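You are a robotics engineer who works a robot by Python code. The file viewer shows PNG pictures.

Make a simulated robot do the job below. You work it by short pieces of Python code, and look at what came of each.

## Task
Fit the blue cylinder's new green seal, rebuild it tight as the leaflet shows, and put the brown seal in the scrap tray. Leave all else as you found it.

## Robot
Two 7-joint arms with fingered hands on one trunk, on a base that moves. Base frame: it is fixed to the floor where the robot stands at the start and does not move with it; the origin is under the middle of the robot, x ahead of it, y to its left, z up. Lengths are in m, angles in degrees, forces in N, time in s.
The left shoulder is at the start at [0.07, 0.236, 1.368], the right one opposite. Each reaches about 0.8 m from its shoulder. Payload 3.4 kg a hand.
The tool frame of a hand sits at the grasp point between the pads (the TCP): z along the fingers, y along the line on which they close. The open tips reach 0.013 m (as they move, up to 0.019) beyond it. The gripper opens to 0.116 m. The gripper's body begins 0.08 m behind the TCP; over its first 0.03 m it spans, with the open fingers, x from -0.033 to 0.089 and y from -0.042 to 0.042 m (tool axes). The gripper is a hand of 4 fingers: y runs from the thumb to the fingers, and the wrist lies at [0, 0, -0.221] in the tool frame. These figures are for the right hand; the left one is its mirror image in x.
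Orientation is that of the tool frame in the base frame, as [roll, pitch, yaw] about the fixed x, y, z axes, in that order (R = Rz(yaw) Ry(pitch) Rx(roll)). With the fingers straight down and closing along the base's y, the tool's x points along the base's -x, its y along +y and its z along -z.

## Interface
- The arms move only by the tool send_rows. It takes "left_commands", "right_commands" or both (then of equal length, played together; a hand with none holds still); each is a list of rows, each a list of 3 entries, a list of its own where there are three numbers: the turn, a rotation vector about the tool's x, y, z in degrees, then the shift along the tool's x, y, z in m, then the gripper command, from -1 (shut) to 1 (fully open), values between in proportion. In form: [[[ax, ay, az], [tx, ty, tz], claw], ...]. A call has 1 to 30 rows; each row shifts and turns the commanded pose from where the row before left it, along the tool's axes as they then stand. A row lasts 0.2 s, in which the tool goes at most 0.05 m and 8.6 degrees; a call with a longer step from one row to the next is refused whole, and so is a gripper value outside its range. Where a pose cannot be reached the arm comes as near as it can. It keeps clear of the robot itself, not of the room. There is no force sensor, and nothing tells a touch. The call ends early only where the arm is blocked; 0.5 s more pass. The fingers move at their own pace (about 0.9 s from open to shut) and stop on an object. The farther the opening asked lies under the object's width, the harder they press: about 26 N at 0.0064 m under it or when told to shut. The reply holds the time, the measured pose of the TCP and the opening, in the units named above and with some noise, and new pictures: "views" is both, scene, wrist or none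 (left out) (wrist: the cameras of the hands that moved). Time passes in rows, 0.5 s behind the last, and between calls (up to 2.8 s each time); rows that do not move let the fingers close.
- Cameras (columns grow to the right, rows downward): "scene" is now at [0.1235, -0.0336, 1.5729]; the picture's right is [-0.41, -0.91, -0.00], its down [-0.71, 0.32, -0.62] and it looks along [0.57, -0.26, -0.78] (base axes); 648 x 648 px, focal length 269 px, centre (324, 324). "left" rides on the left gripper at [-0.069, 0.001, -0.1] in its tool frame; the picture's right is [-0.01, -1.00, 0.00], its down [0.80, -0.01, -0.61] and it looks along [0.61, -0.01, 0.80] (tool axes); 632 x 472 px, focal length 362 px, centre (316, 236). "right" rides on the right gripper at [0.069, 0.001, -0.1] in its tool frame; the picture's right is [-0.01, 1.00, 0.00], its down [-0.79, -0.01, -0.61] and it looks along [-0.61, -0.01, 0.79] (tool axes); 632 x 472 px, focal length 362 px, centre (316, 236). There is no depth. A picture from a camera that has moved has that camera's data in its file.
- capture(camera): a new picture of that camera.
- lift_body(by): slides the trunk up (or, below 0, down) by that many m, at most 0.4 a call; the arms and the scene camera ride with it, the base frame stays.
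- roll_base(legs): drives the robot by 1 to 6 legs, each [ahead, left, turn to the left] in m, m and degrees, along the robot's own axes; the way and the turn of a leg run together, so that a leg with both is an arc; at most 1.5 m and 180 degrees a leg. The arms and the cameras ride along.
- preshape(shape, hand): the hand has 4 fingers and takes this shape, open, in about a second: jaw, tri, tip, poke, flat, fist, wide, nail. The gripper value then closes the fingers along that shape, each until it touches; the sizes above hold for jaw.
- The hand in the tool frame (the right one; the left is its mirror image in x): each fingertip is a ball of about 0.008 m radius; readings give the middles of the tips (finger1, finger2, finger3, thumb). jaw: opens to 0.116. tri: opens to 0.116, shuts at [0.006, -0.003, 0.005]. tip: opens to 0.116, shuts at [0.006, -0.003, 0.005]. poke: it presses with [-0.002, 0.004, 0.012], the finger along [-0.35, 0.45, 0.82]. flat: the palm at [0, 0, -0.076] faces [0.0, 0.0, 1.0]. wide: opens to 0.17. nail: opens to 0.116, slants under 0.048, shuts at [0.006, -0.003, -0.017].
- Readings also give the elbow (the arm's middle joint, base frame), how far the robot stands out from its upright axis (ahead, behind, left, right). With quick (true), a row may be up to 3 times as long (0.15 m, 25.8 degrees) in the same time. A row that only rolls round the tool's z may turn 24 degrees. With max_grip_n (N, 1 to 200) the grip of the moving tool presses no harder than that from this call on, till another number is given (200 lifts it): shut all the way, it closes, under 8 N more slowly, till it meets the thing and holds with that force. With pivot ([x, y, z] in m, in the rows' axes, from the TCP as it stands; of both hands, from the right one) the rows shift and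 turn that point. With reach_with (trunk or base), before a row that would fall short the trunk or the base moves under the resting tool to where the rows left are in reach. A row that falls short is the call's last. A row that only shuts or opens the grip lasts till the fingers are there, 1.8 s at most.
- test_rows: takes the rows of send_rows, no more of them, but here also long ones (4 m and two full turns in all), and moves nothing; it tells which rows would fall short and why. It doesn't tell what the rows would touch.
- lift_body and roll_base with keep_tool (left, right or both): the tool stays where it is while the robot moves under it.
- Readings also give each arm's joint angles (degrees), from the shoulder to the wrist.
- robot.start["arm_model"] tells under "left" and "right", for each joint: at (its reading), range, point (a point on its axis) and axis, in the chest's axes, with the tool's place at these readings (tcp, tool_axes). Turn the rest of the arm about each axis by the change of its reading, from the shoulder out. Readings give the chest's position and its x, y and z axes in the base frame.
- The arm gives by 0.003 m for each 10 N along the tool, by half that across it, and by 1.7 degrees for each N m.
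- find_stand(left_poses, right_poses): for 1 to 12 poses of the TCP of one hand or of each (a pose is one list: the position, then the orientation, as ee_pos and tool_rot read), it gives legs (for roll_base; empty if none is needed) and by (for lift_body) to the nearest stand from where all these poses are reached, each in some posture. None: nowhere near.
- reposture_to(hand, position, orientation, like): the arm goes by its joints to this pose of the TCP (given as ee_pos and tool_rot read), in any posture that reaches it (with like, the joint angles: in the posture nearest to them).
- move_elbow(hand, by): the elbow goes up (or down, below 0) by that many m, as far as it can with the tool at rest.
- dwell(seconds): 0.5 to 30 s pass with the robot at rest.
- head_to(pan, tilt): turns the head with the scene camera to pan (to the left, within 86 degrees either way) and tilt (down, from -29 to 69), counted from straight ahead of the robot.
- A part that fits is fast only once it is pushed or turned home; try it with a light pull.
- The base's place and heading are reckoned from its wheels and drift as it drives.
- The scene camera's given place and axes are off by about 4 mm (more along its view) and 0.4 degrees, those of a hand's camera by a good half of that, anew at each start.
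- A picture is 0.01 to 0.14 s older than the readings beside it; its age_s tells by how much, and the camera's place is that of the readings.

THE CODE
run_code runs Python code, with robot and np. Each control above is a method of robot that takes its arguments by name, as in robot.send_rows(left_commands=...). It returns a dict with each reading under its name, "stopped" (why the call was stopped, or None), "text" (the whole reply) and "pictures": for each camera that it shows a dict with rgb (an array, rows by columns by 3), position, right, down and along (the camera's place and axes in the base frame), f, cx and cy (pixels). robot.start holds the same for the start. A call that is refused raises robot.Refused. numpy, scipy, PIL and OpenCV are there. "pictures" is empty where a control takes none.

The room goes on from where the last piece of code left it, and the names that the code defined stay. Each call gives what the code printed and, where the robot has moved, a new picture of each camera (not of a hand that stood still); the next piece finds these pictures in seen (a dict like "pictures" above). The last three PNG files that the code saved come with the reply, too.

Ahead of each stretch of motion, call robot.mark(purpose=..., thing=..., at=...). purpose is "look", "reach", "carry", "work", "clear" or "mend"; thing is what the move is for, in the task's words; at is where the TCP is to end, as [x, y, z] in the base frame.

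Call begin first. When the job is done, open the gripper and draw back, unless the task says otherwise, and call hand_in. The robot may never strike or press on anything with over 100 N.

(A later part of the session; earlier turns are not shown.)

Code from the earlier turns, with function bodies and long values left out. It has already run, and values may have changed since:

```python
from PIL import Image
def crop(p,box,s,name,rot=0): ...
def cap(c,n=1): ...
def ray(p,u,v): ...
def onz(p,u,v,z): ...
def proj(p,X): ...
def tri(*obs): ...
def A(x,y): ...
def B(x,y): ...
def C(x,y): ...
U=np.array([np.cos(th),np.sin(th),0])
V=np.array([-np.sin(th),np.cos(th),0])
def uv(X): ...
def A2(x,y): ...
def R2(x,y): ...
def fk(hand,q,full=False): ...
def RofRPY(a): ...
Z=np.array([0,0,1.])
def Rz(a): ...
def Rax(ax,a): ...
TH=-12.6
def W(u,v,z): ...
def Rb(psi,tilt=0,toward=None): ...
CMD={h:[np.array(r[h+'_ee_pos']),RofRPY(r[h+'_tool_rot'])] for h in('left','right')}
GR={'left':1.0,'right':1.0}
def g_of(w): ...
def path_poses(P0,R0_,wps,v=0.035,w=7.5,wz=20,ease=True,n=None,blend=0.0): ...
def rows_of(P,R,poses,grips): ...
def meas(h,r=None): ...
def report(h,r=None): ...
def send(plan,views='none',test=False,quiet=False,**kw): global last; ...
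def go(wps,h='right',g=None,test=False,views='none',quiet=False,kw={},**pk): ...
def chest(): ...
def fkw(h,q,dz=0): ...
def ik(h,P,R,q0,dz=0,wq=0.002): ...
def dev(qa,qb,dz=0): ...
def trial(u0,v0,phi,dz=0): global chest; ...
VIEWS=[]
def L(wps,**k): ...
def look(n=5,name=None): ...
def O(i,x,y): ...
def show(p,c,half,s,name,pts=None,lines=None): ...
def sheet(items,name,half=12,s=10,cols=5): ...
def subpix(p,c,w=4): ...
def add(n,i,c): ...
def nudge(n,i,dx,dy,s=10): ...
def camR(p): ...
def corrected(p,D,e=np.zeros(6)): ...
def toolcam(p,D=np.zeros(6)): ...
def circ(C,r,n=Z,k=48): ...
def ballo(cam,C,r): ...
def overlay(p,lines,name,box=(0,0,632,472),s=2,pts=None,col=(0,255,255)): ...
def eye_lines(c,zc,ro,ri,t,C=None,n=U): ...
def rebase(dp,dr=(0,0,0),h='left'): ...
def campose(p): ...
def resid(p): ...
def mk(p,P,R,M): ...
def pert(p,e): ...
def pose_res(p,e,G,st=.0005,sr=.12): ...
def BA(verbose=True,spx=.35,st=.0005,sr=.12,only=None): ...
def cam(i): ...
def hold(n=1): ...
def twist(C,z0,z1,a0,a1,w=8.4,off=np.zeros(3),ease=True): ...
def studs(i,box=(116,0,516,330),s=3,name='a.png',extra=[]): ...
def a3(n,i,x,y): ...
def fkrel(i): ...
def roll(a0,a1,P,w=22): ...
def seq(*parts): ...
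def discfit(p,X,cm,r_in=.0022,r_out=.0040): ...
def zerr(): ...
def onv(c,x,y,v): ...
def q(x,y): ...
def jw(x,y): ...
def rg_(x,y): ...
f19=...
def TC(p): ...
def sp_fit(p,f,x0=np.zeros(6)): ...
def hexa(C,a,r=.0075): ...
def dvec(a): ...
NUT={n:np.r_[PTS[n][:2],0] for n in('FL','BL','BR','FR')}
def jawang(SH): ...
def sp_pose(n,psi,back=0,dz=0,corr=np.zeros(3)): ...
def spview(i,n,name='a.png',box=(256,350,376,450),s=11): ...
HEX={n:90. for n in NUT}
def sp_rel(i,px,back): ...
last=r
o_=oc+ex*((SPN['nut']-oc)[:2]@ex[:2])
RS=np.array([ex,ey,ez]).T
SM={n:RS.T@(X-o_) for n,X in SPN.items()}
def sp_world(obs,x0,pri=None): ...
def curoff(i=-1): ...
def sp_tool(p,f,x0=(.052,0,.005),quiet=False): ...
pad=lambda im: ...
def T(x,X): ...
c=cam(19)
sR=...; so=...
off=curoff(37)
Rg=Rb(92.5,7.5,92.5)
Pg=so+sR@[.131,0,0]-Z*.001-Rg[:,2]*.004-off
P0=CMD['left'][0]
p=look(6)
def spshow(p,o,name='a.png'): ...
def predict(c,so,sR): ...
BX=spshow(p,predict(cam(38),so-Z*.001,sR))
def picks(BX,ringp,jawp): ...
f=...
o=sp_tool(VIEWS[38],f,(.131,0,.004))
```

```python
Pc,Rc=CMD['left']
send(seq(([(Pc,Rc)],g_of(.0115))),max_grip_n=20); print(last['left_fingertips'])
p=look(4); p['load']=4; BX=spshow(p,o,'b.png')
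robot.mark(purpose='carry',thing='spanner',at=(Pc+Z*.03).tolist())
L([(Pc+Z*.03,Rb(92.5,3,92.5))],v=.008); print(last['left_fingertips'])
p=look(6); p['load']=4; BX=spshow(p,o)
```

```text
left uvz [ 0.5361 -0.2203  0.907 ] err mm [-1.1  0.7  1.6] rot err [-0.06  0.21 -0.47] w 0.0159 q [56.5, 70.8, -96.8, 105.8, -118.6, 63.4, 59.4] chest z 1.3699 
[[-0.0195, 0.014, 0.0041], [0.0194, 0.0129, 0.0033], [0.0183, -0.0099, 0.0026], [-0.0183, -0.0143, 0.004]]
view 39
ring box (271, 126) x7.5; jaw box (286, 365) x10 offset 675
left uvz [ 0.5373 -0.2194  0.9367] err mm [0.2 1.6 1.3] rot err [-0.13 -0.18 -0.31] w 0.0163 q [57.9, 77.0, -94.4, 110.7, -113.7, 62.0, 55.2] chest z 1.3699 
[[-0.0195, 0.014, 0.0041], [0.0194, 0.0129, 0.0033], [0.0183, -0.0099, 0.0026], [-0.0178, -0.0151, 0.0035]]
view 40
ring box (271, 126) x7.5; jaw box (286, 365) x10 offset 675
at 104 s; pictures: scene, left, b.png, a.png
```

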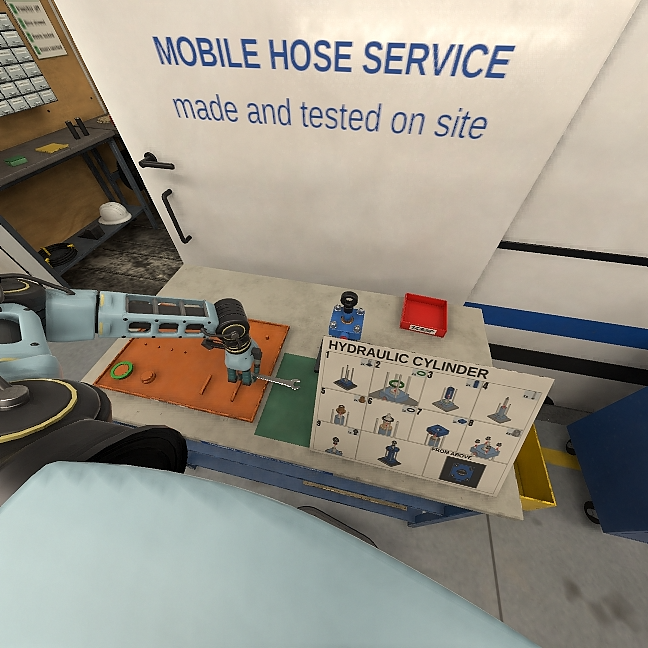

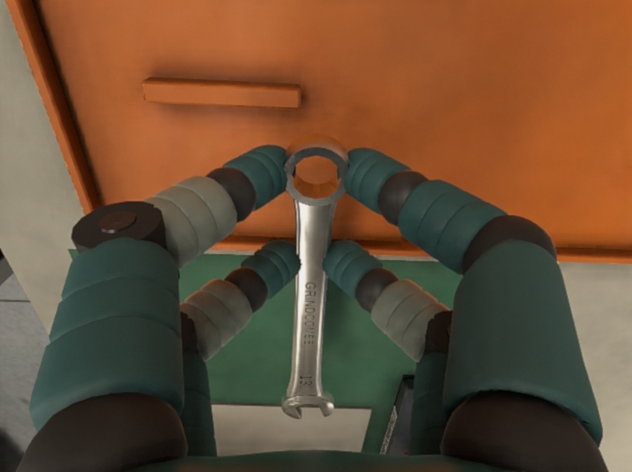

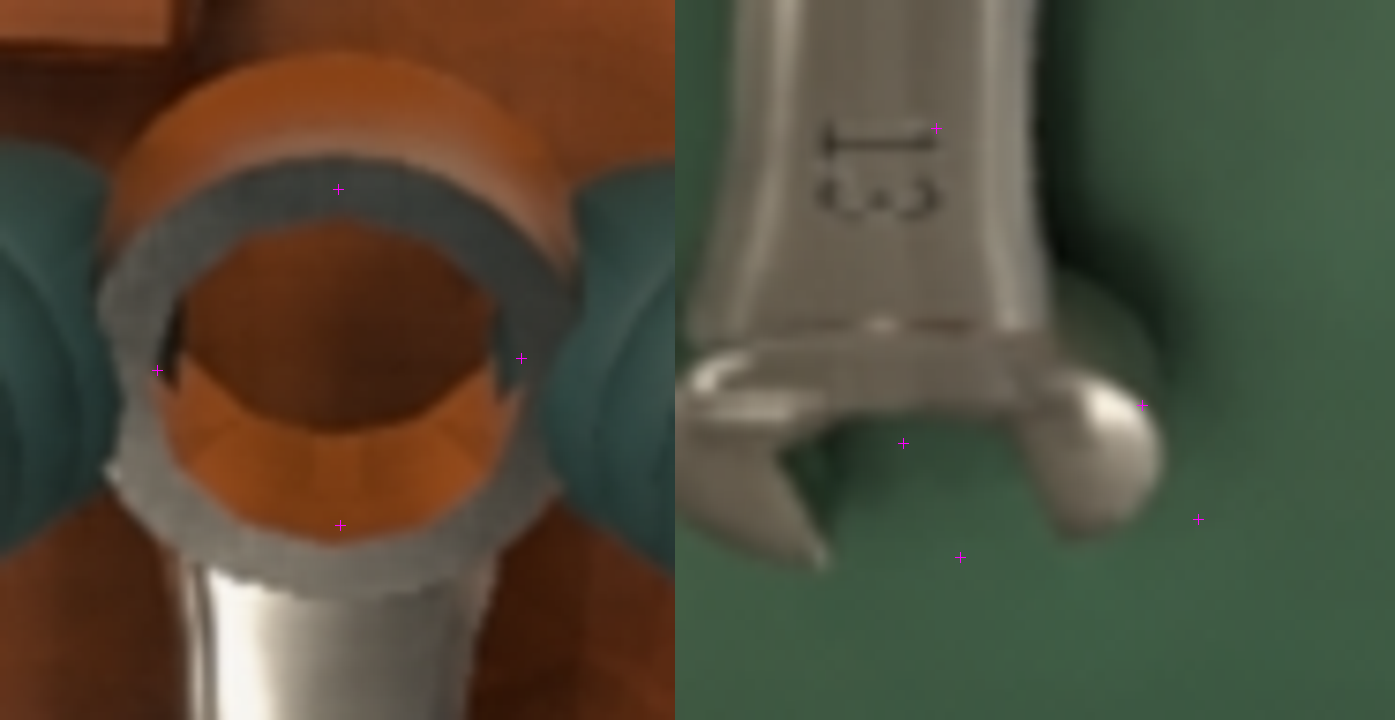

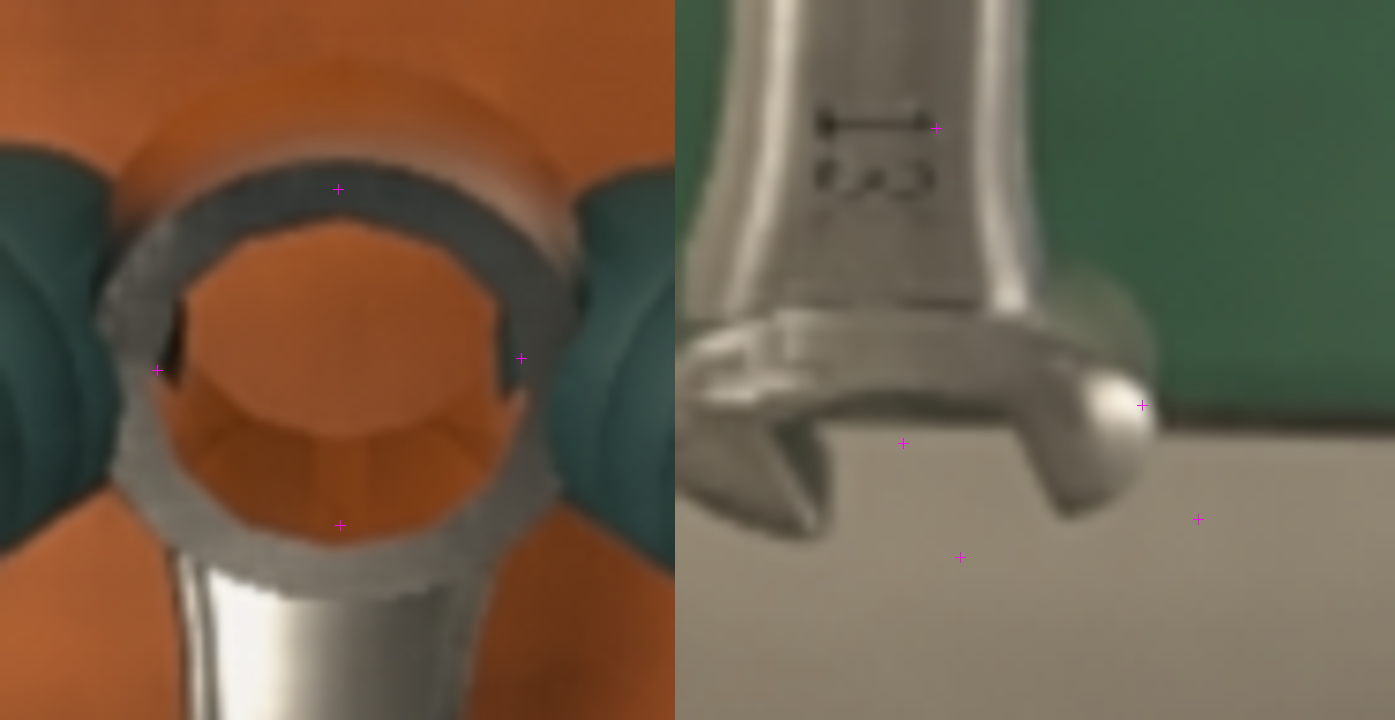

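```python
def dwell(t):
    global last
    last=robot.dwell(seconds=t); return last
dwell(4); print(last['left_fingertips'],last['left_grip_width'])
f=picks(BX,dict(rN=(340,546),rF=(338,220)),dict(sA=(775,425),sC=(1015,418),sTA=(818,535),sTC=(1068,520),s1=(822,124)))
o=sp_tool(VIEWS[40],f,(.131,0,.004))
p=look(6); p['load']=4; BX=spshow(p,o)
```

```text
[[-0.0195, 0.014, 0.0041], [0.0192, 0.0119, 0.0031], [0.0195, -0.0104, 0.0029], [-0.0178, -0.0151, 0.0035]] 0.016
origin mm [131.2   5.7   5.9] rot [ 2.  -1.3  2.4] res px 1.3 mid-plane z at far/near pair [3.4 2.5] nut [0.1314 0.0021 0.0034] jaw 12.1
view 41
ring box (271, 130) x7.5; jaw box (273, 365) x10 offset 675
at 108 s; pictures: scene, a.png
```

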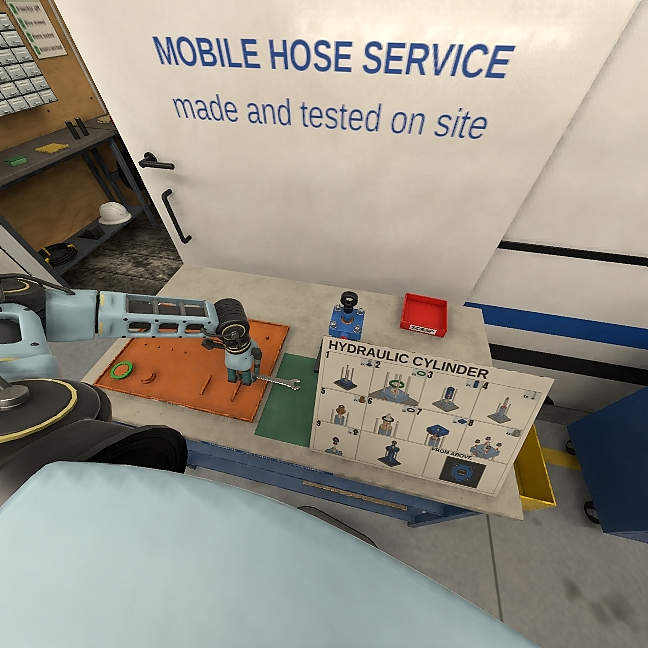

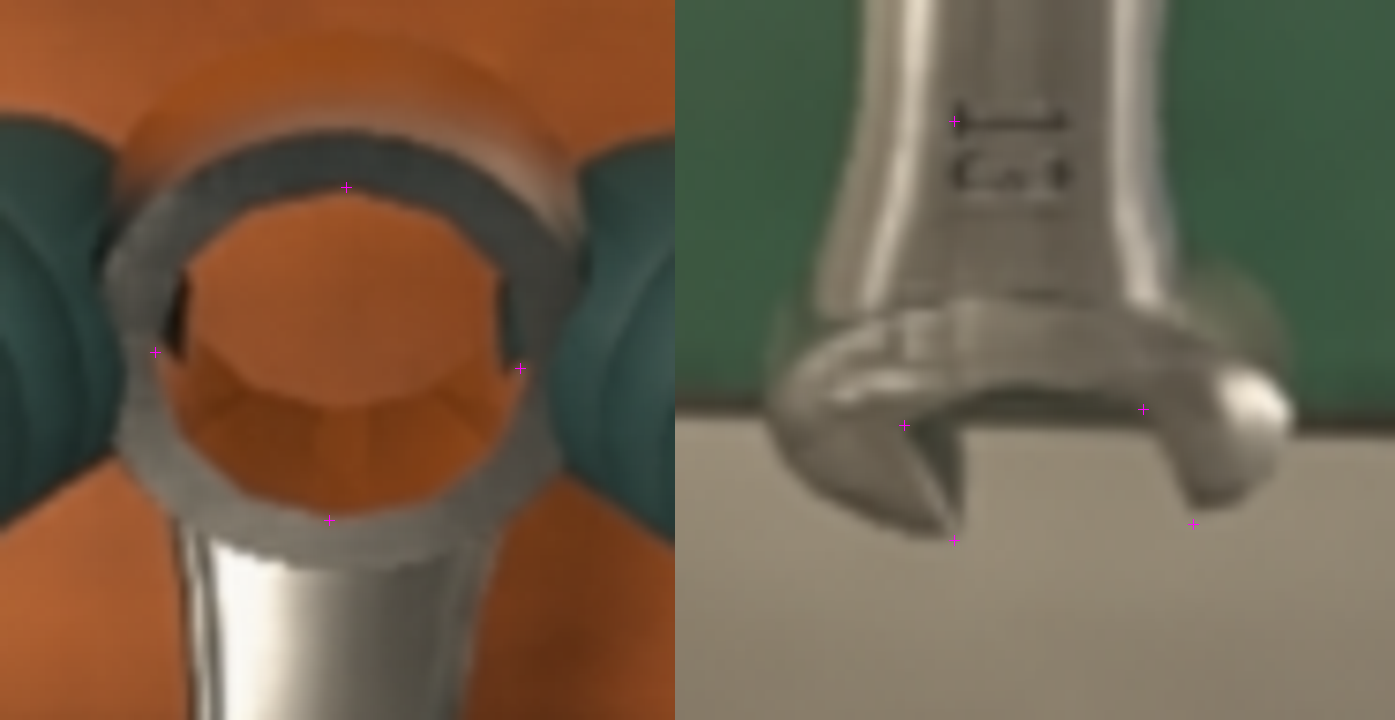

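```python
SH=o; print(jawang(SH))
psi=90-jawang(SH); corr=W(0,0,-.002)
tgt=sp_pose('FL',psi,.023,.002,corr); print(uv(tgt[0]))
robot.mark(purpose='carry',thing='spanner to the front left nut',at=tgt[0].tolist())
L([(W(.58,-.215,1.04),Rb(85)),(tgt[0]+W(0,.03,.012),Rb(psi)),tgt],v=.035,blend=1.2)
p=look(8); p['load']=2; resid(p); i=len(VIEWS)-1
spview(i,'FL',box=(256,360,376,460));
```

```text
12.085906396049968
[ 0.6732 -0.2754  1.0776]
left uvz [ 0.6739 -0.2747  1.0808] err mm [0.7 0.7 3.2] rot err [ 0.    0.   -0.31] w 0.016 q [75.7, 61.0, -82.7, 90.5, -96.9, 84.6, 29.2] chest z 1.3697 
view 42
cam-implied err mm [-0.5 -0.8  3.1] deg [-0.02  0.17 -0.35]
at 110 s; pictures: scene, left, a.png
```

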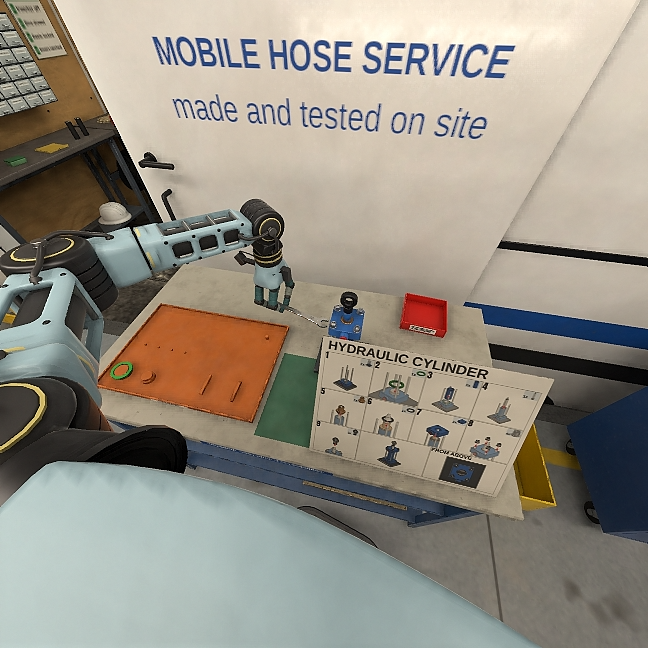

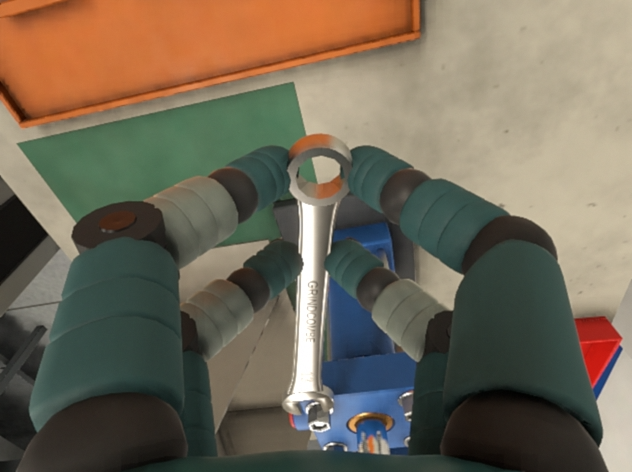

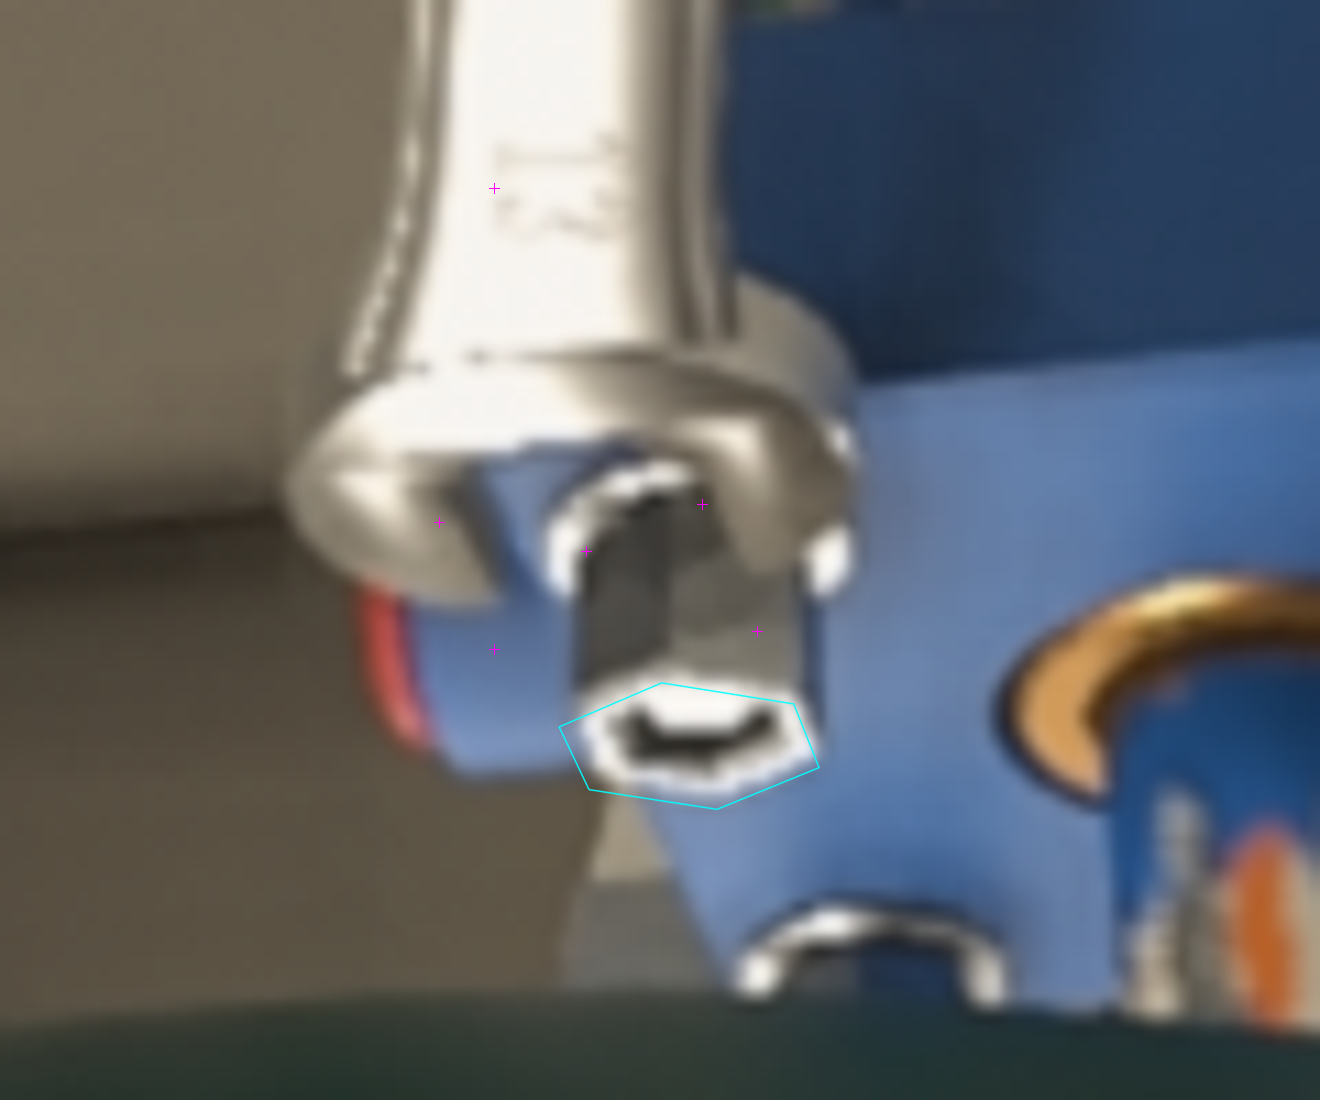

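```python
def spview2(i,n,name='a.png'):
    p=VIEWS[i]; c=cam(i); tc=TC(p); ks=['rL','rR','rN','rF','sA','sC','sTA','sTC','s1','nut']; pts=[proj(tc,SH[k]) for k in ks]
    a=overlay(c,[],None,(280,130,356,215),8,pts); a=np.vstack([a,np.zeros((960-a.shape[0],a.shape[1],3),np.uint8)])
    b=overlay(c,[proj(c,hexa(NUT[n]+Z*1.0755,HEX[n]))] if n else [],None,(272,365,352,445),12,pts)
    Image.fromarray(np.hstack([b,a])).save(name)
def picks2(jawp,ringp):
    f={n:(272+x/12,365+y/12) for n,(x,y) in jawp.items()}; f.update({n:(280+(x-960)/8,130+y/8) for n,(x,y) in ringp.items()}); return f
spview2(42,'FL')
```

```text
at 110 s; pictures: a.png
```

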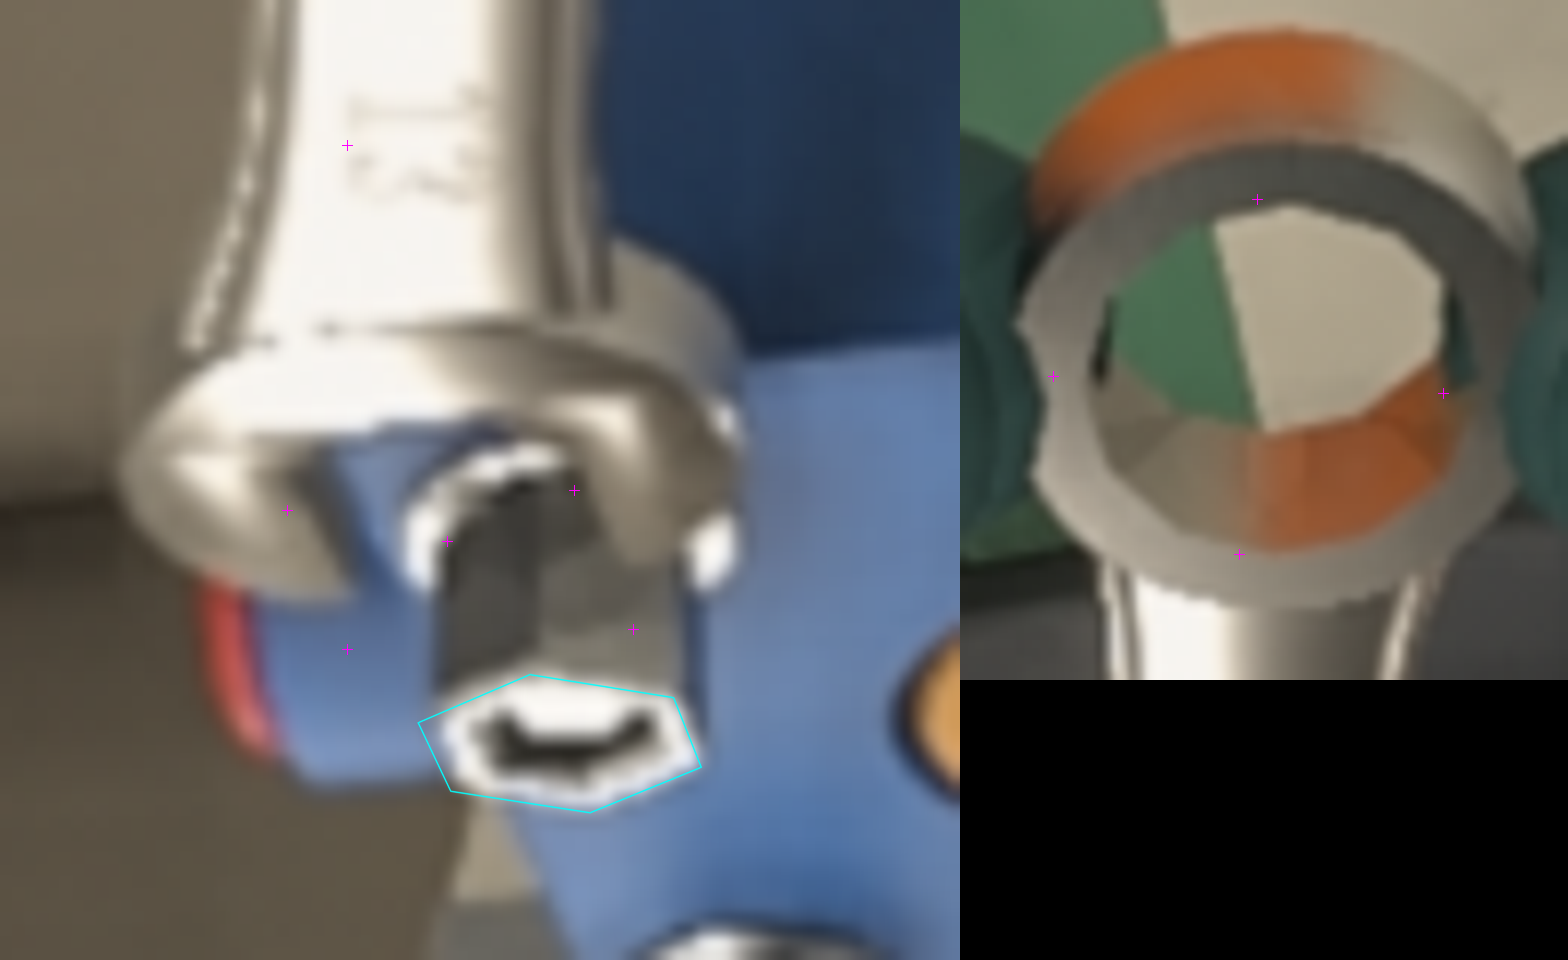

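```python
f=picks2(dict(sA=(290,472),sC=(575,448),sTA=(352,598),sTC=(638,562),s1=(352,113)),dict(rF=(1293,205),rN=(1275,550),rL=(1088,370),rR=(1478,385)))
SH=sp_tool(VIEWS[42],f,(.131,0,.004))
def nut_corr(i,n,px):
    "correction (to add to commands) from the nut's top centre seen at px; distance taken from the command"
    Pc,Rc=VIEWS[i]['cmd']; Xc=Rc.T@(NUT[n]+Z*1.0755-Pc)      # where it should be in the tool frame
    o,d=ray(TC(VIEWS[i]),*px); h=np.r_[d[:2],0]; h/=np.linalg.norm(h)
    X=o+d*((Xc-o)@h)/(d@h); e=Rc@(X-Xc); print('corr mm',(uv(e)*1000).round(1)); return e
corr=nut_corr(42,'FL',(272+570/12,365+738/12))
ZJ=1.0738
psi=90-jawang(SH); t1=sp_pose('FL',psi,.019,0,corr); t2=sp_pose('FL',psi,-.0003,0,corr)
robot.mark(purpose='work',thing='front left nut (loosen with the spanner)',at=t2[0].tolist())
L([t1,t2],v=.005)
p=look(8); p['load']=3; resid(p); spview2(len(VIEWS)-1,None); print(last['left_fingertips'])
```

```text
origin mm [131.    5.7   8. ] rot [-0.6 -2.   2.8] res px 0.9 mid-plane z at far/near pair [4.  2.7] nut [0.1313 0.002  0.0056] jaw 11.7
corr mm [ 1.2 -0.2 -2.7]
left uvz [ 0.6743 -0.2984  1.0788] err mm [0.9 0.5 2.1] rot err [-0.09  0.04 -0.39] w 0.016 q [75.6, 57.7, -82.8, 89.8, -97.6, 84.9, 32.2] chest z 1.3697 
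view 43
cam-implied err mm [0.  3.3 1.3] deg [-0.03  0.16 -0.25]
[[-0.0187, 0.0129, 0.0041], [0.0192, 0.0119, 0.0031], [0.0194, -0.011, 0.0032], [-0.0187, -0.0158, 0.0038]]
at 112 s; pictures: scene, left, a.png
```

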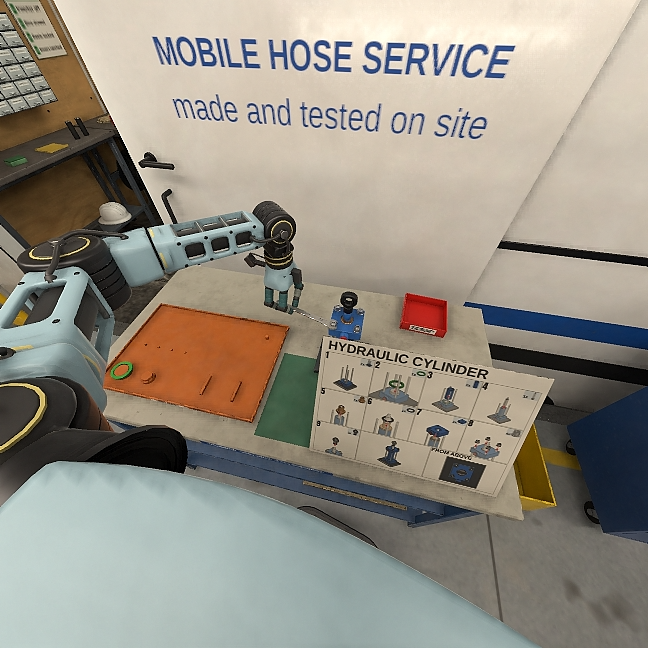

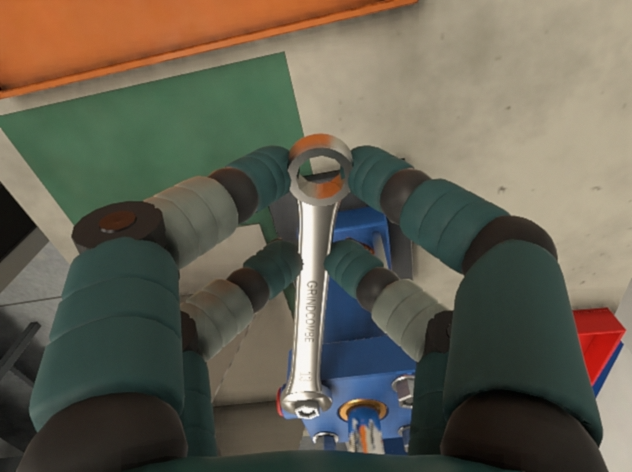

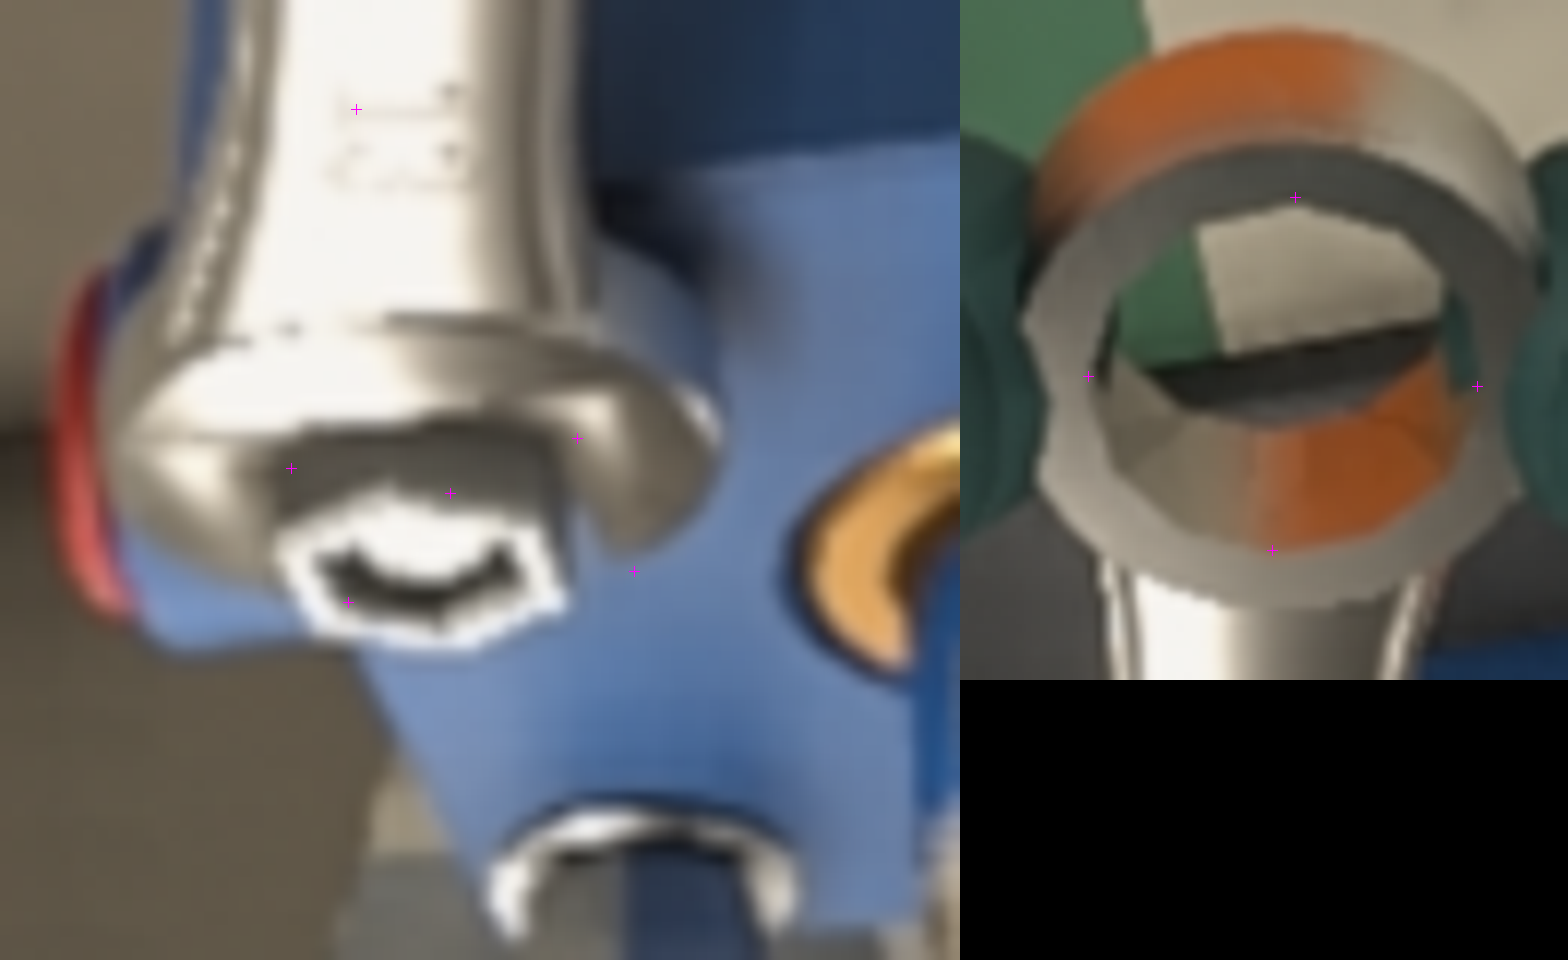

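```python
def swing(C,da,w=3.0,dz=0,push=0):
    P,R=CMD['left']; C=np.array(C); n=max(2,int(np.ceil(abs(da)/w+1))); wt=np.ones(n); wt[0]=wt[-1]=.6
    out=[]
    for x in np.cumsum(wt)/wt.sum():
        Q=Rz(da*x); Pn=np.r_[(C+Q@(P-C))[:2],P[2]+dz*x]; out.append((Pn,Q@R))
    return out
AX=NUT['FL']+corr*[.5,.5,0]
send({'left':(swing(AX,15,dz=.0005),GR['left'])})
p=look(8); p['load']=6; resid(p); spview2(len(VIEWS)-1,None); print(last['left_fingertips'])
```

```text
left uvz [ 0.6433 -0.2953  1.0787] err mm [3.9 0.4 1.5] rot err [-0.12 -0.08 -0.29] w 0.0162 q [74.0, 63.5, -82.2, 99.9, -98.4, 84.5, 51.5] chest z 1.3706 
view 44
cam-implied err mm [3.9 1.1 0.8] deg [-0.23 -0.21 -0.31]
[[-0.0193, 0.0119, 0.0033], [0.0192, 0.0119, 0.0031], [0.0194, -0.011, 0.0032], [-0.0192, -0.0168, 0.0039]]
at 113 s; pictures: scene, left, a.png
```

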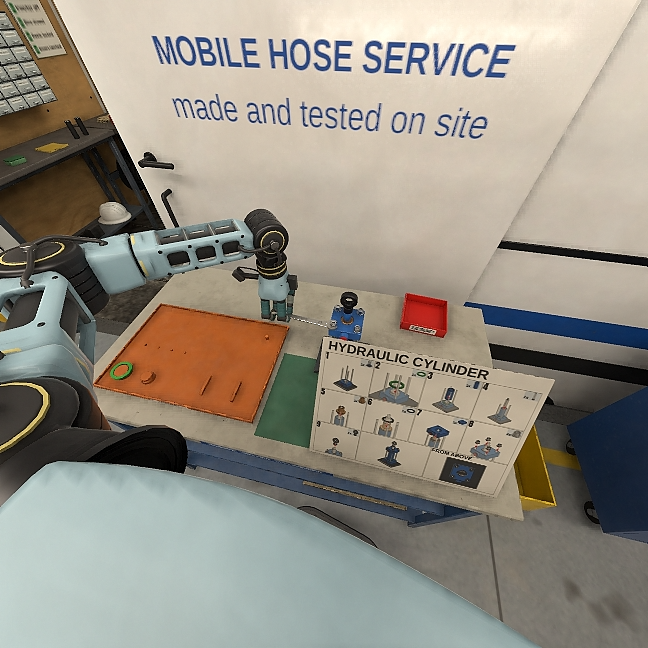

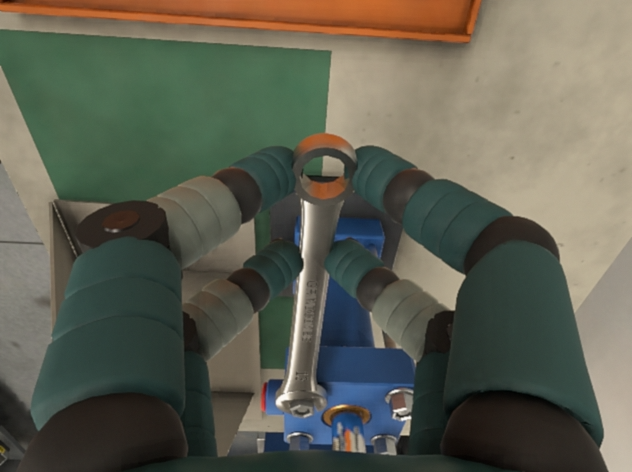

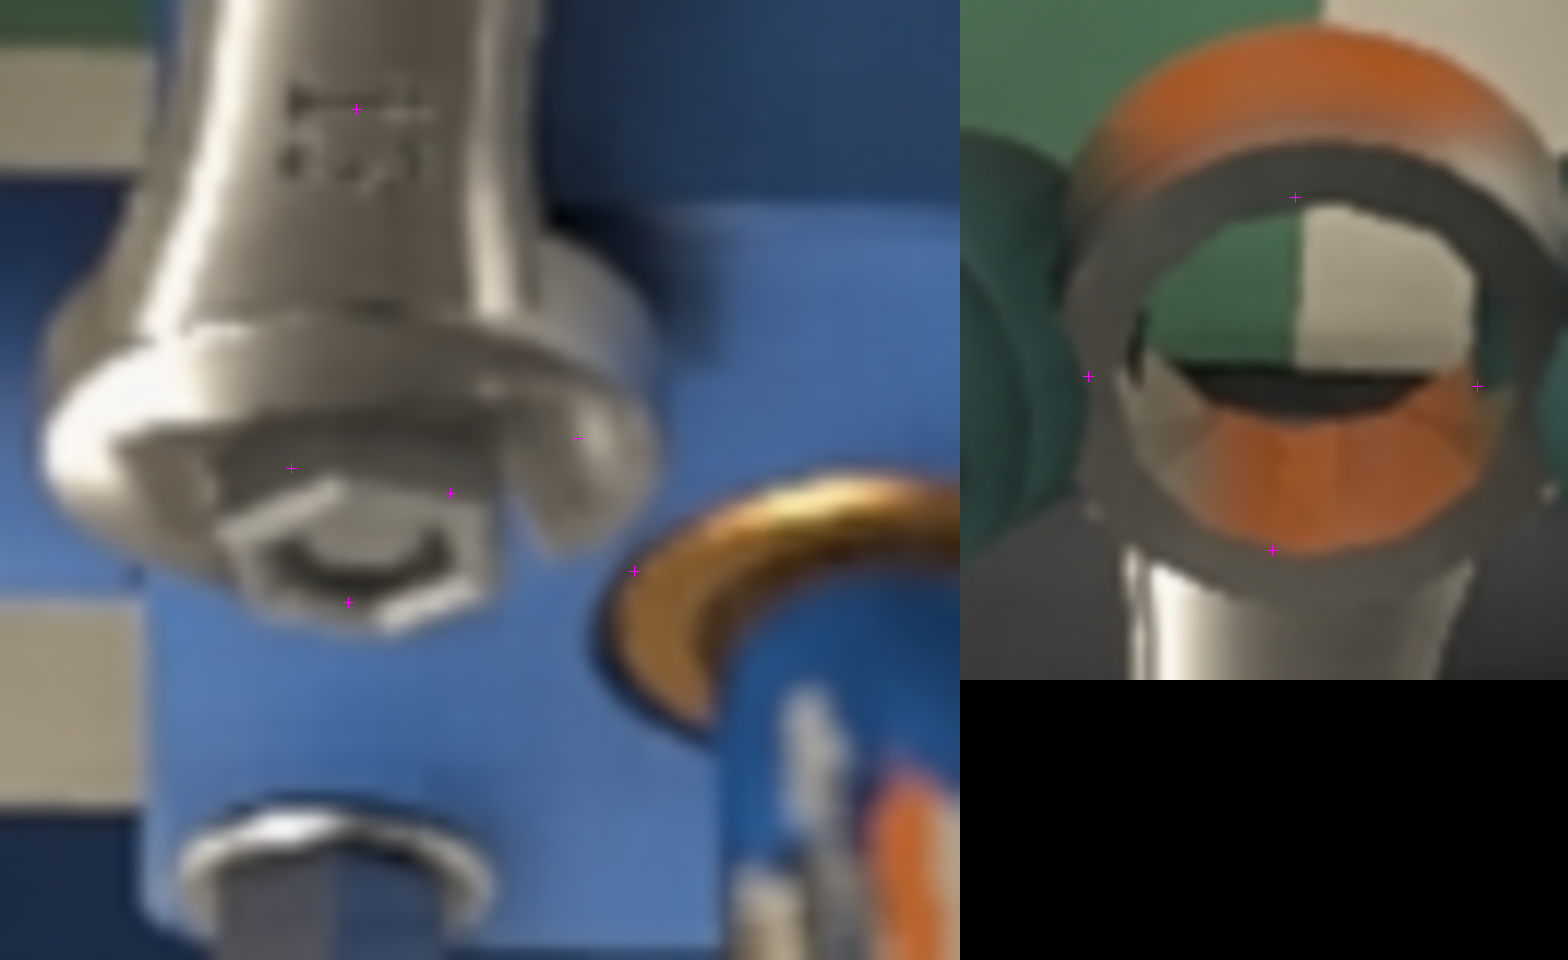

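```python
def lag(i=-1,base=W(.0005,.0005,.002)):
    p=VIEWS[i]; P=(campose(p)[0]+p['meas'][0])/2; e=p['cmd'][1].T@(P-p['cmd'][0]-base); print('lag in tool mm',(e*1000).round(1),'tips',np.round(np.array(p['tips'])[:,1]*1000,1))
lag(43);lag(44)
for da,nm in((15,'b.png'),(20,'a.png')):
    send({'left':(swing(AX,da,w=4),GR['left'])},quiet=True)
    p=look(6); p['load']=6; lag(); spview2(len(VIEWS)-1,None,nm)
```

```text
lag in tool mm [-1.4  0.3  0.3] tips [ 12.9  11.9 -11.  -15.8]
lag in tool mm [-0.1 -3.4  0.9] tips [ 11.9  11.9 -11.  -16.8]
view 45
lag in tool mm [-1.   1.2  2.4] tips [ 12.9  11.9 -11.  -16.3]
view 46
lag in tool mm [-1.8  0.2  0.5] tips [ 12.9  11.9 -11.  -16.3]
at 117 s; pictures: scene, left, b.png, a.png
```

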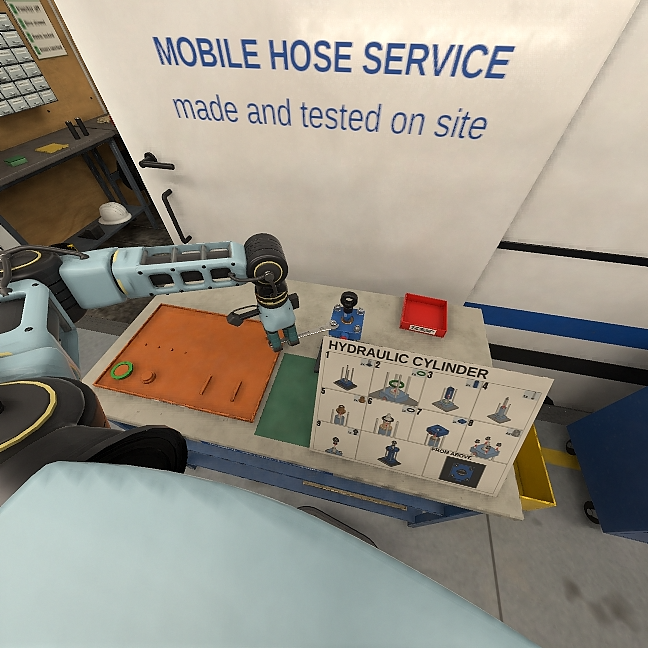

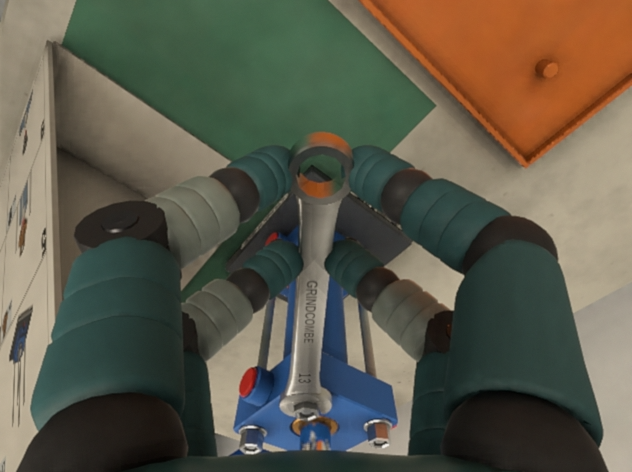

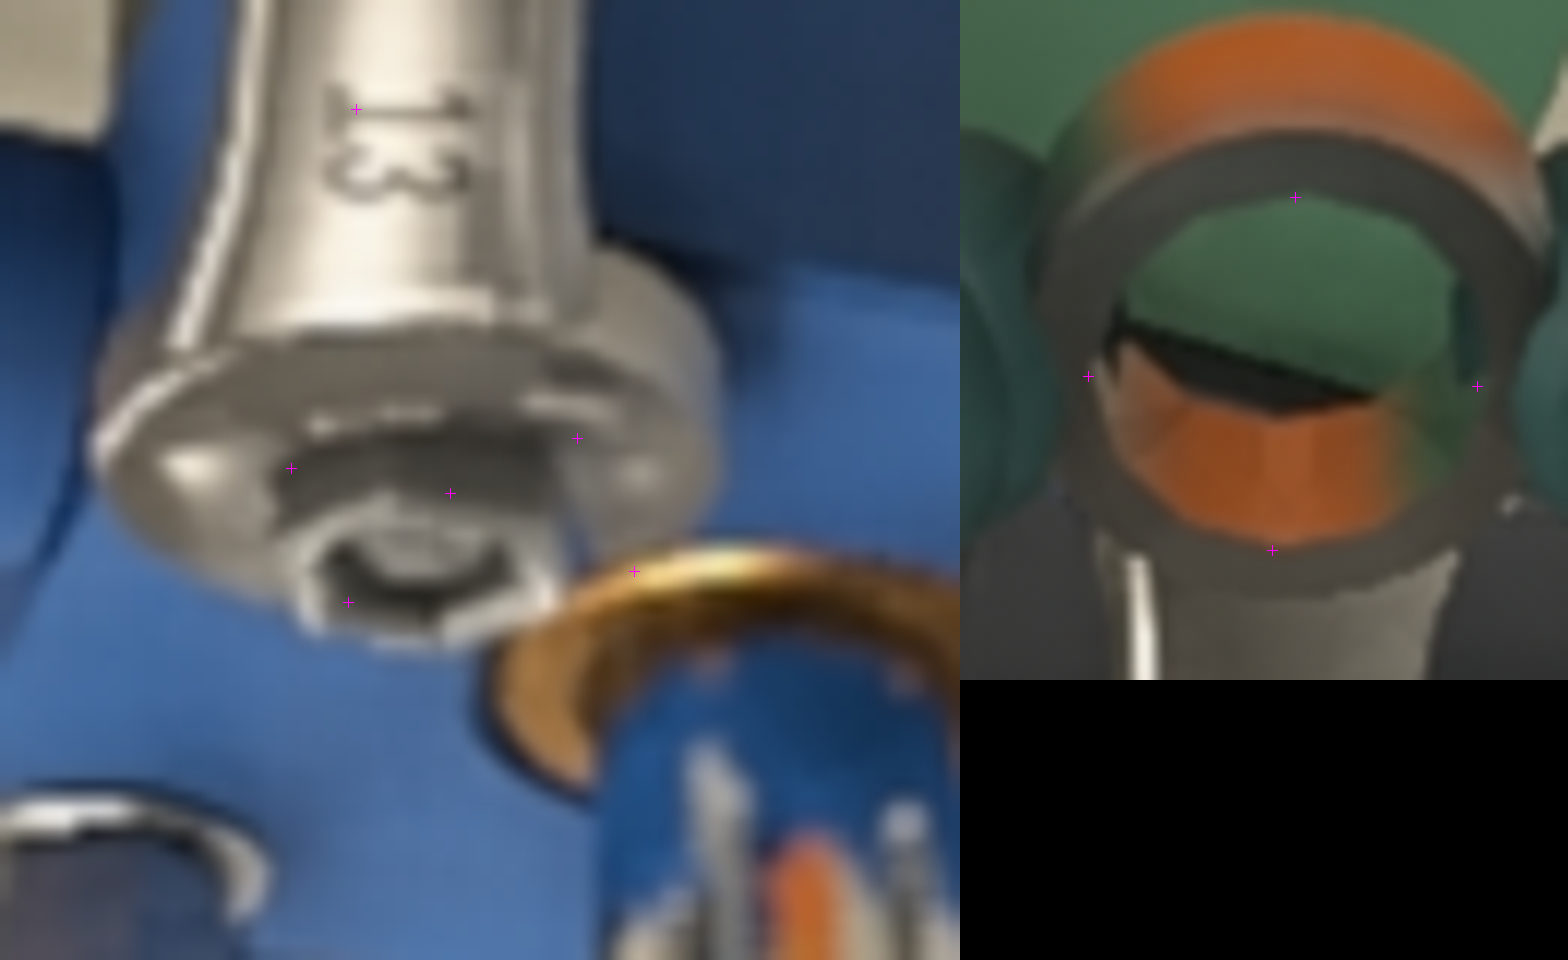

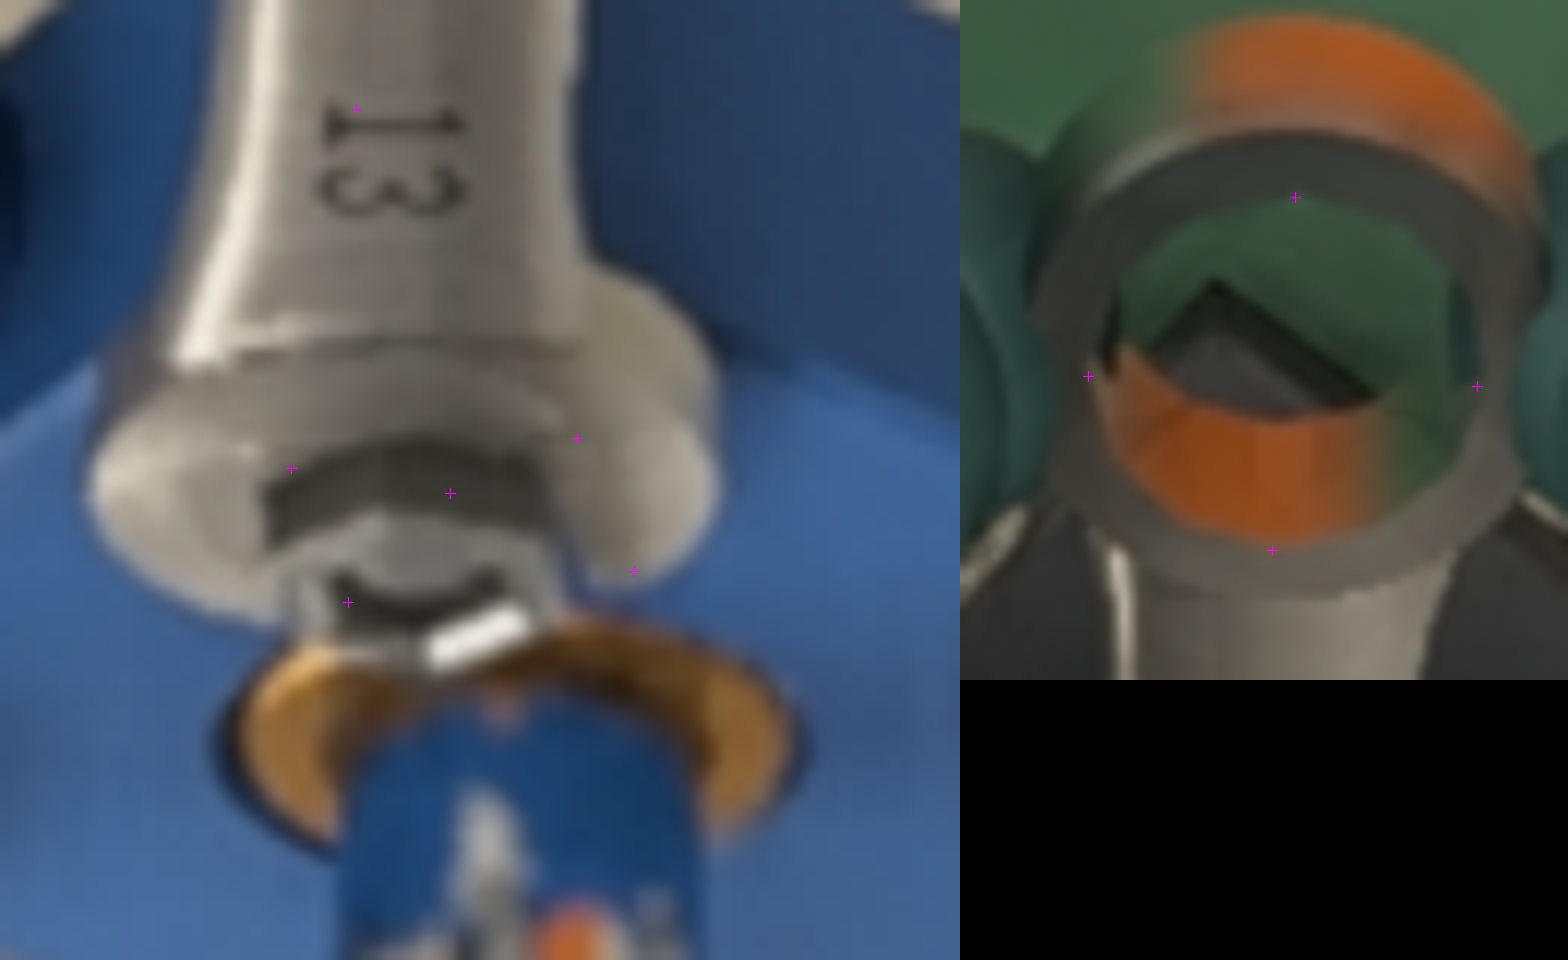

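```python
f=picks2(dict(sA=(265,497),sC=(548,478),sTC=(608,588),s1=(332,128)),dict(rF=(1303,195),rN=(1283,545),rL=(1095,365),rR=(1485,378)))
SH=sp_tool(VIEWS[46],f,(.131,0,.004)); HEX['FL']=135
def curpsi(): x=CMD['left'][1][:,0]; return (np.degrees(np.arctan2(-x@V,-x@U))+150)%360-150
def sp_at(X,psi): R=Rb(psi); return (np.array(X)-R@SH['nut'],R)
def sp_back(dist=.024,dz=.0):
    P,R=CMD['left']; return (P+dvec(curpsi()+jawang(SH))*dist+Z*dz,R)
psi=90-jawang(SH); tgt=sp_pose('BL',psi,.023,.0005,corr*[.5,.5,1])
robot.mark(purpose='carry',thing='spanner to the back left nut',at=tgt[0].tolist())
L([sp_back()],v=.01,quiet=True)
L([sp_at(W(.655,-.382,ZJ),105),tgt],v=.03,w=6,blend=1)
p=look(8); p['load']=2; resid(p); spview2(len(VIEWS)-1,'BL')
```

```text
origin mm [131.    7.    6.6] rot [-1.2 -1.4  3.4] res px 1.1 mid-plane z at far/near pair [4.  3.1] nut [0.1312 0.0033 0.0043] jaw 11.1
left uvz [ 0.7299 -0.2751  1.0743] err mm [-0.7 -0.1 -1.6] rot err [-0.26 -0.1  -0.38] w 0.0158 q [78.4, 50.5, -84.1, 71.0, -95.9, 84.4, 21.1] chest z 1.3657 
view 47
cam-implied err mm [-1.1  1.3 -1.5] deg [-0.17 -0.05 -0.39]
at 121 s; pictures: scene, left, a.png
```

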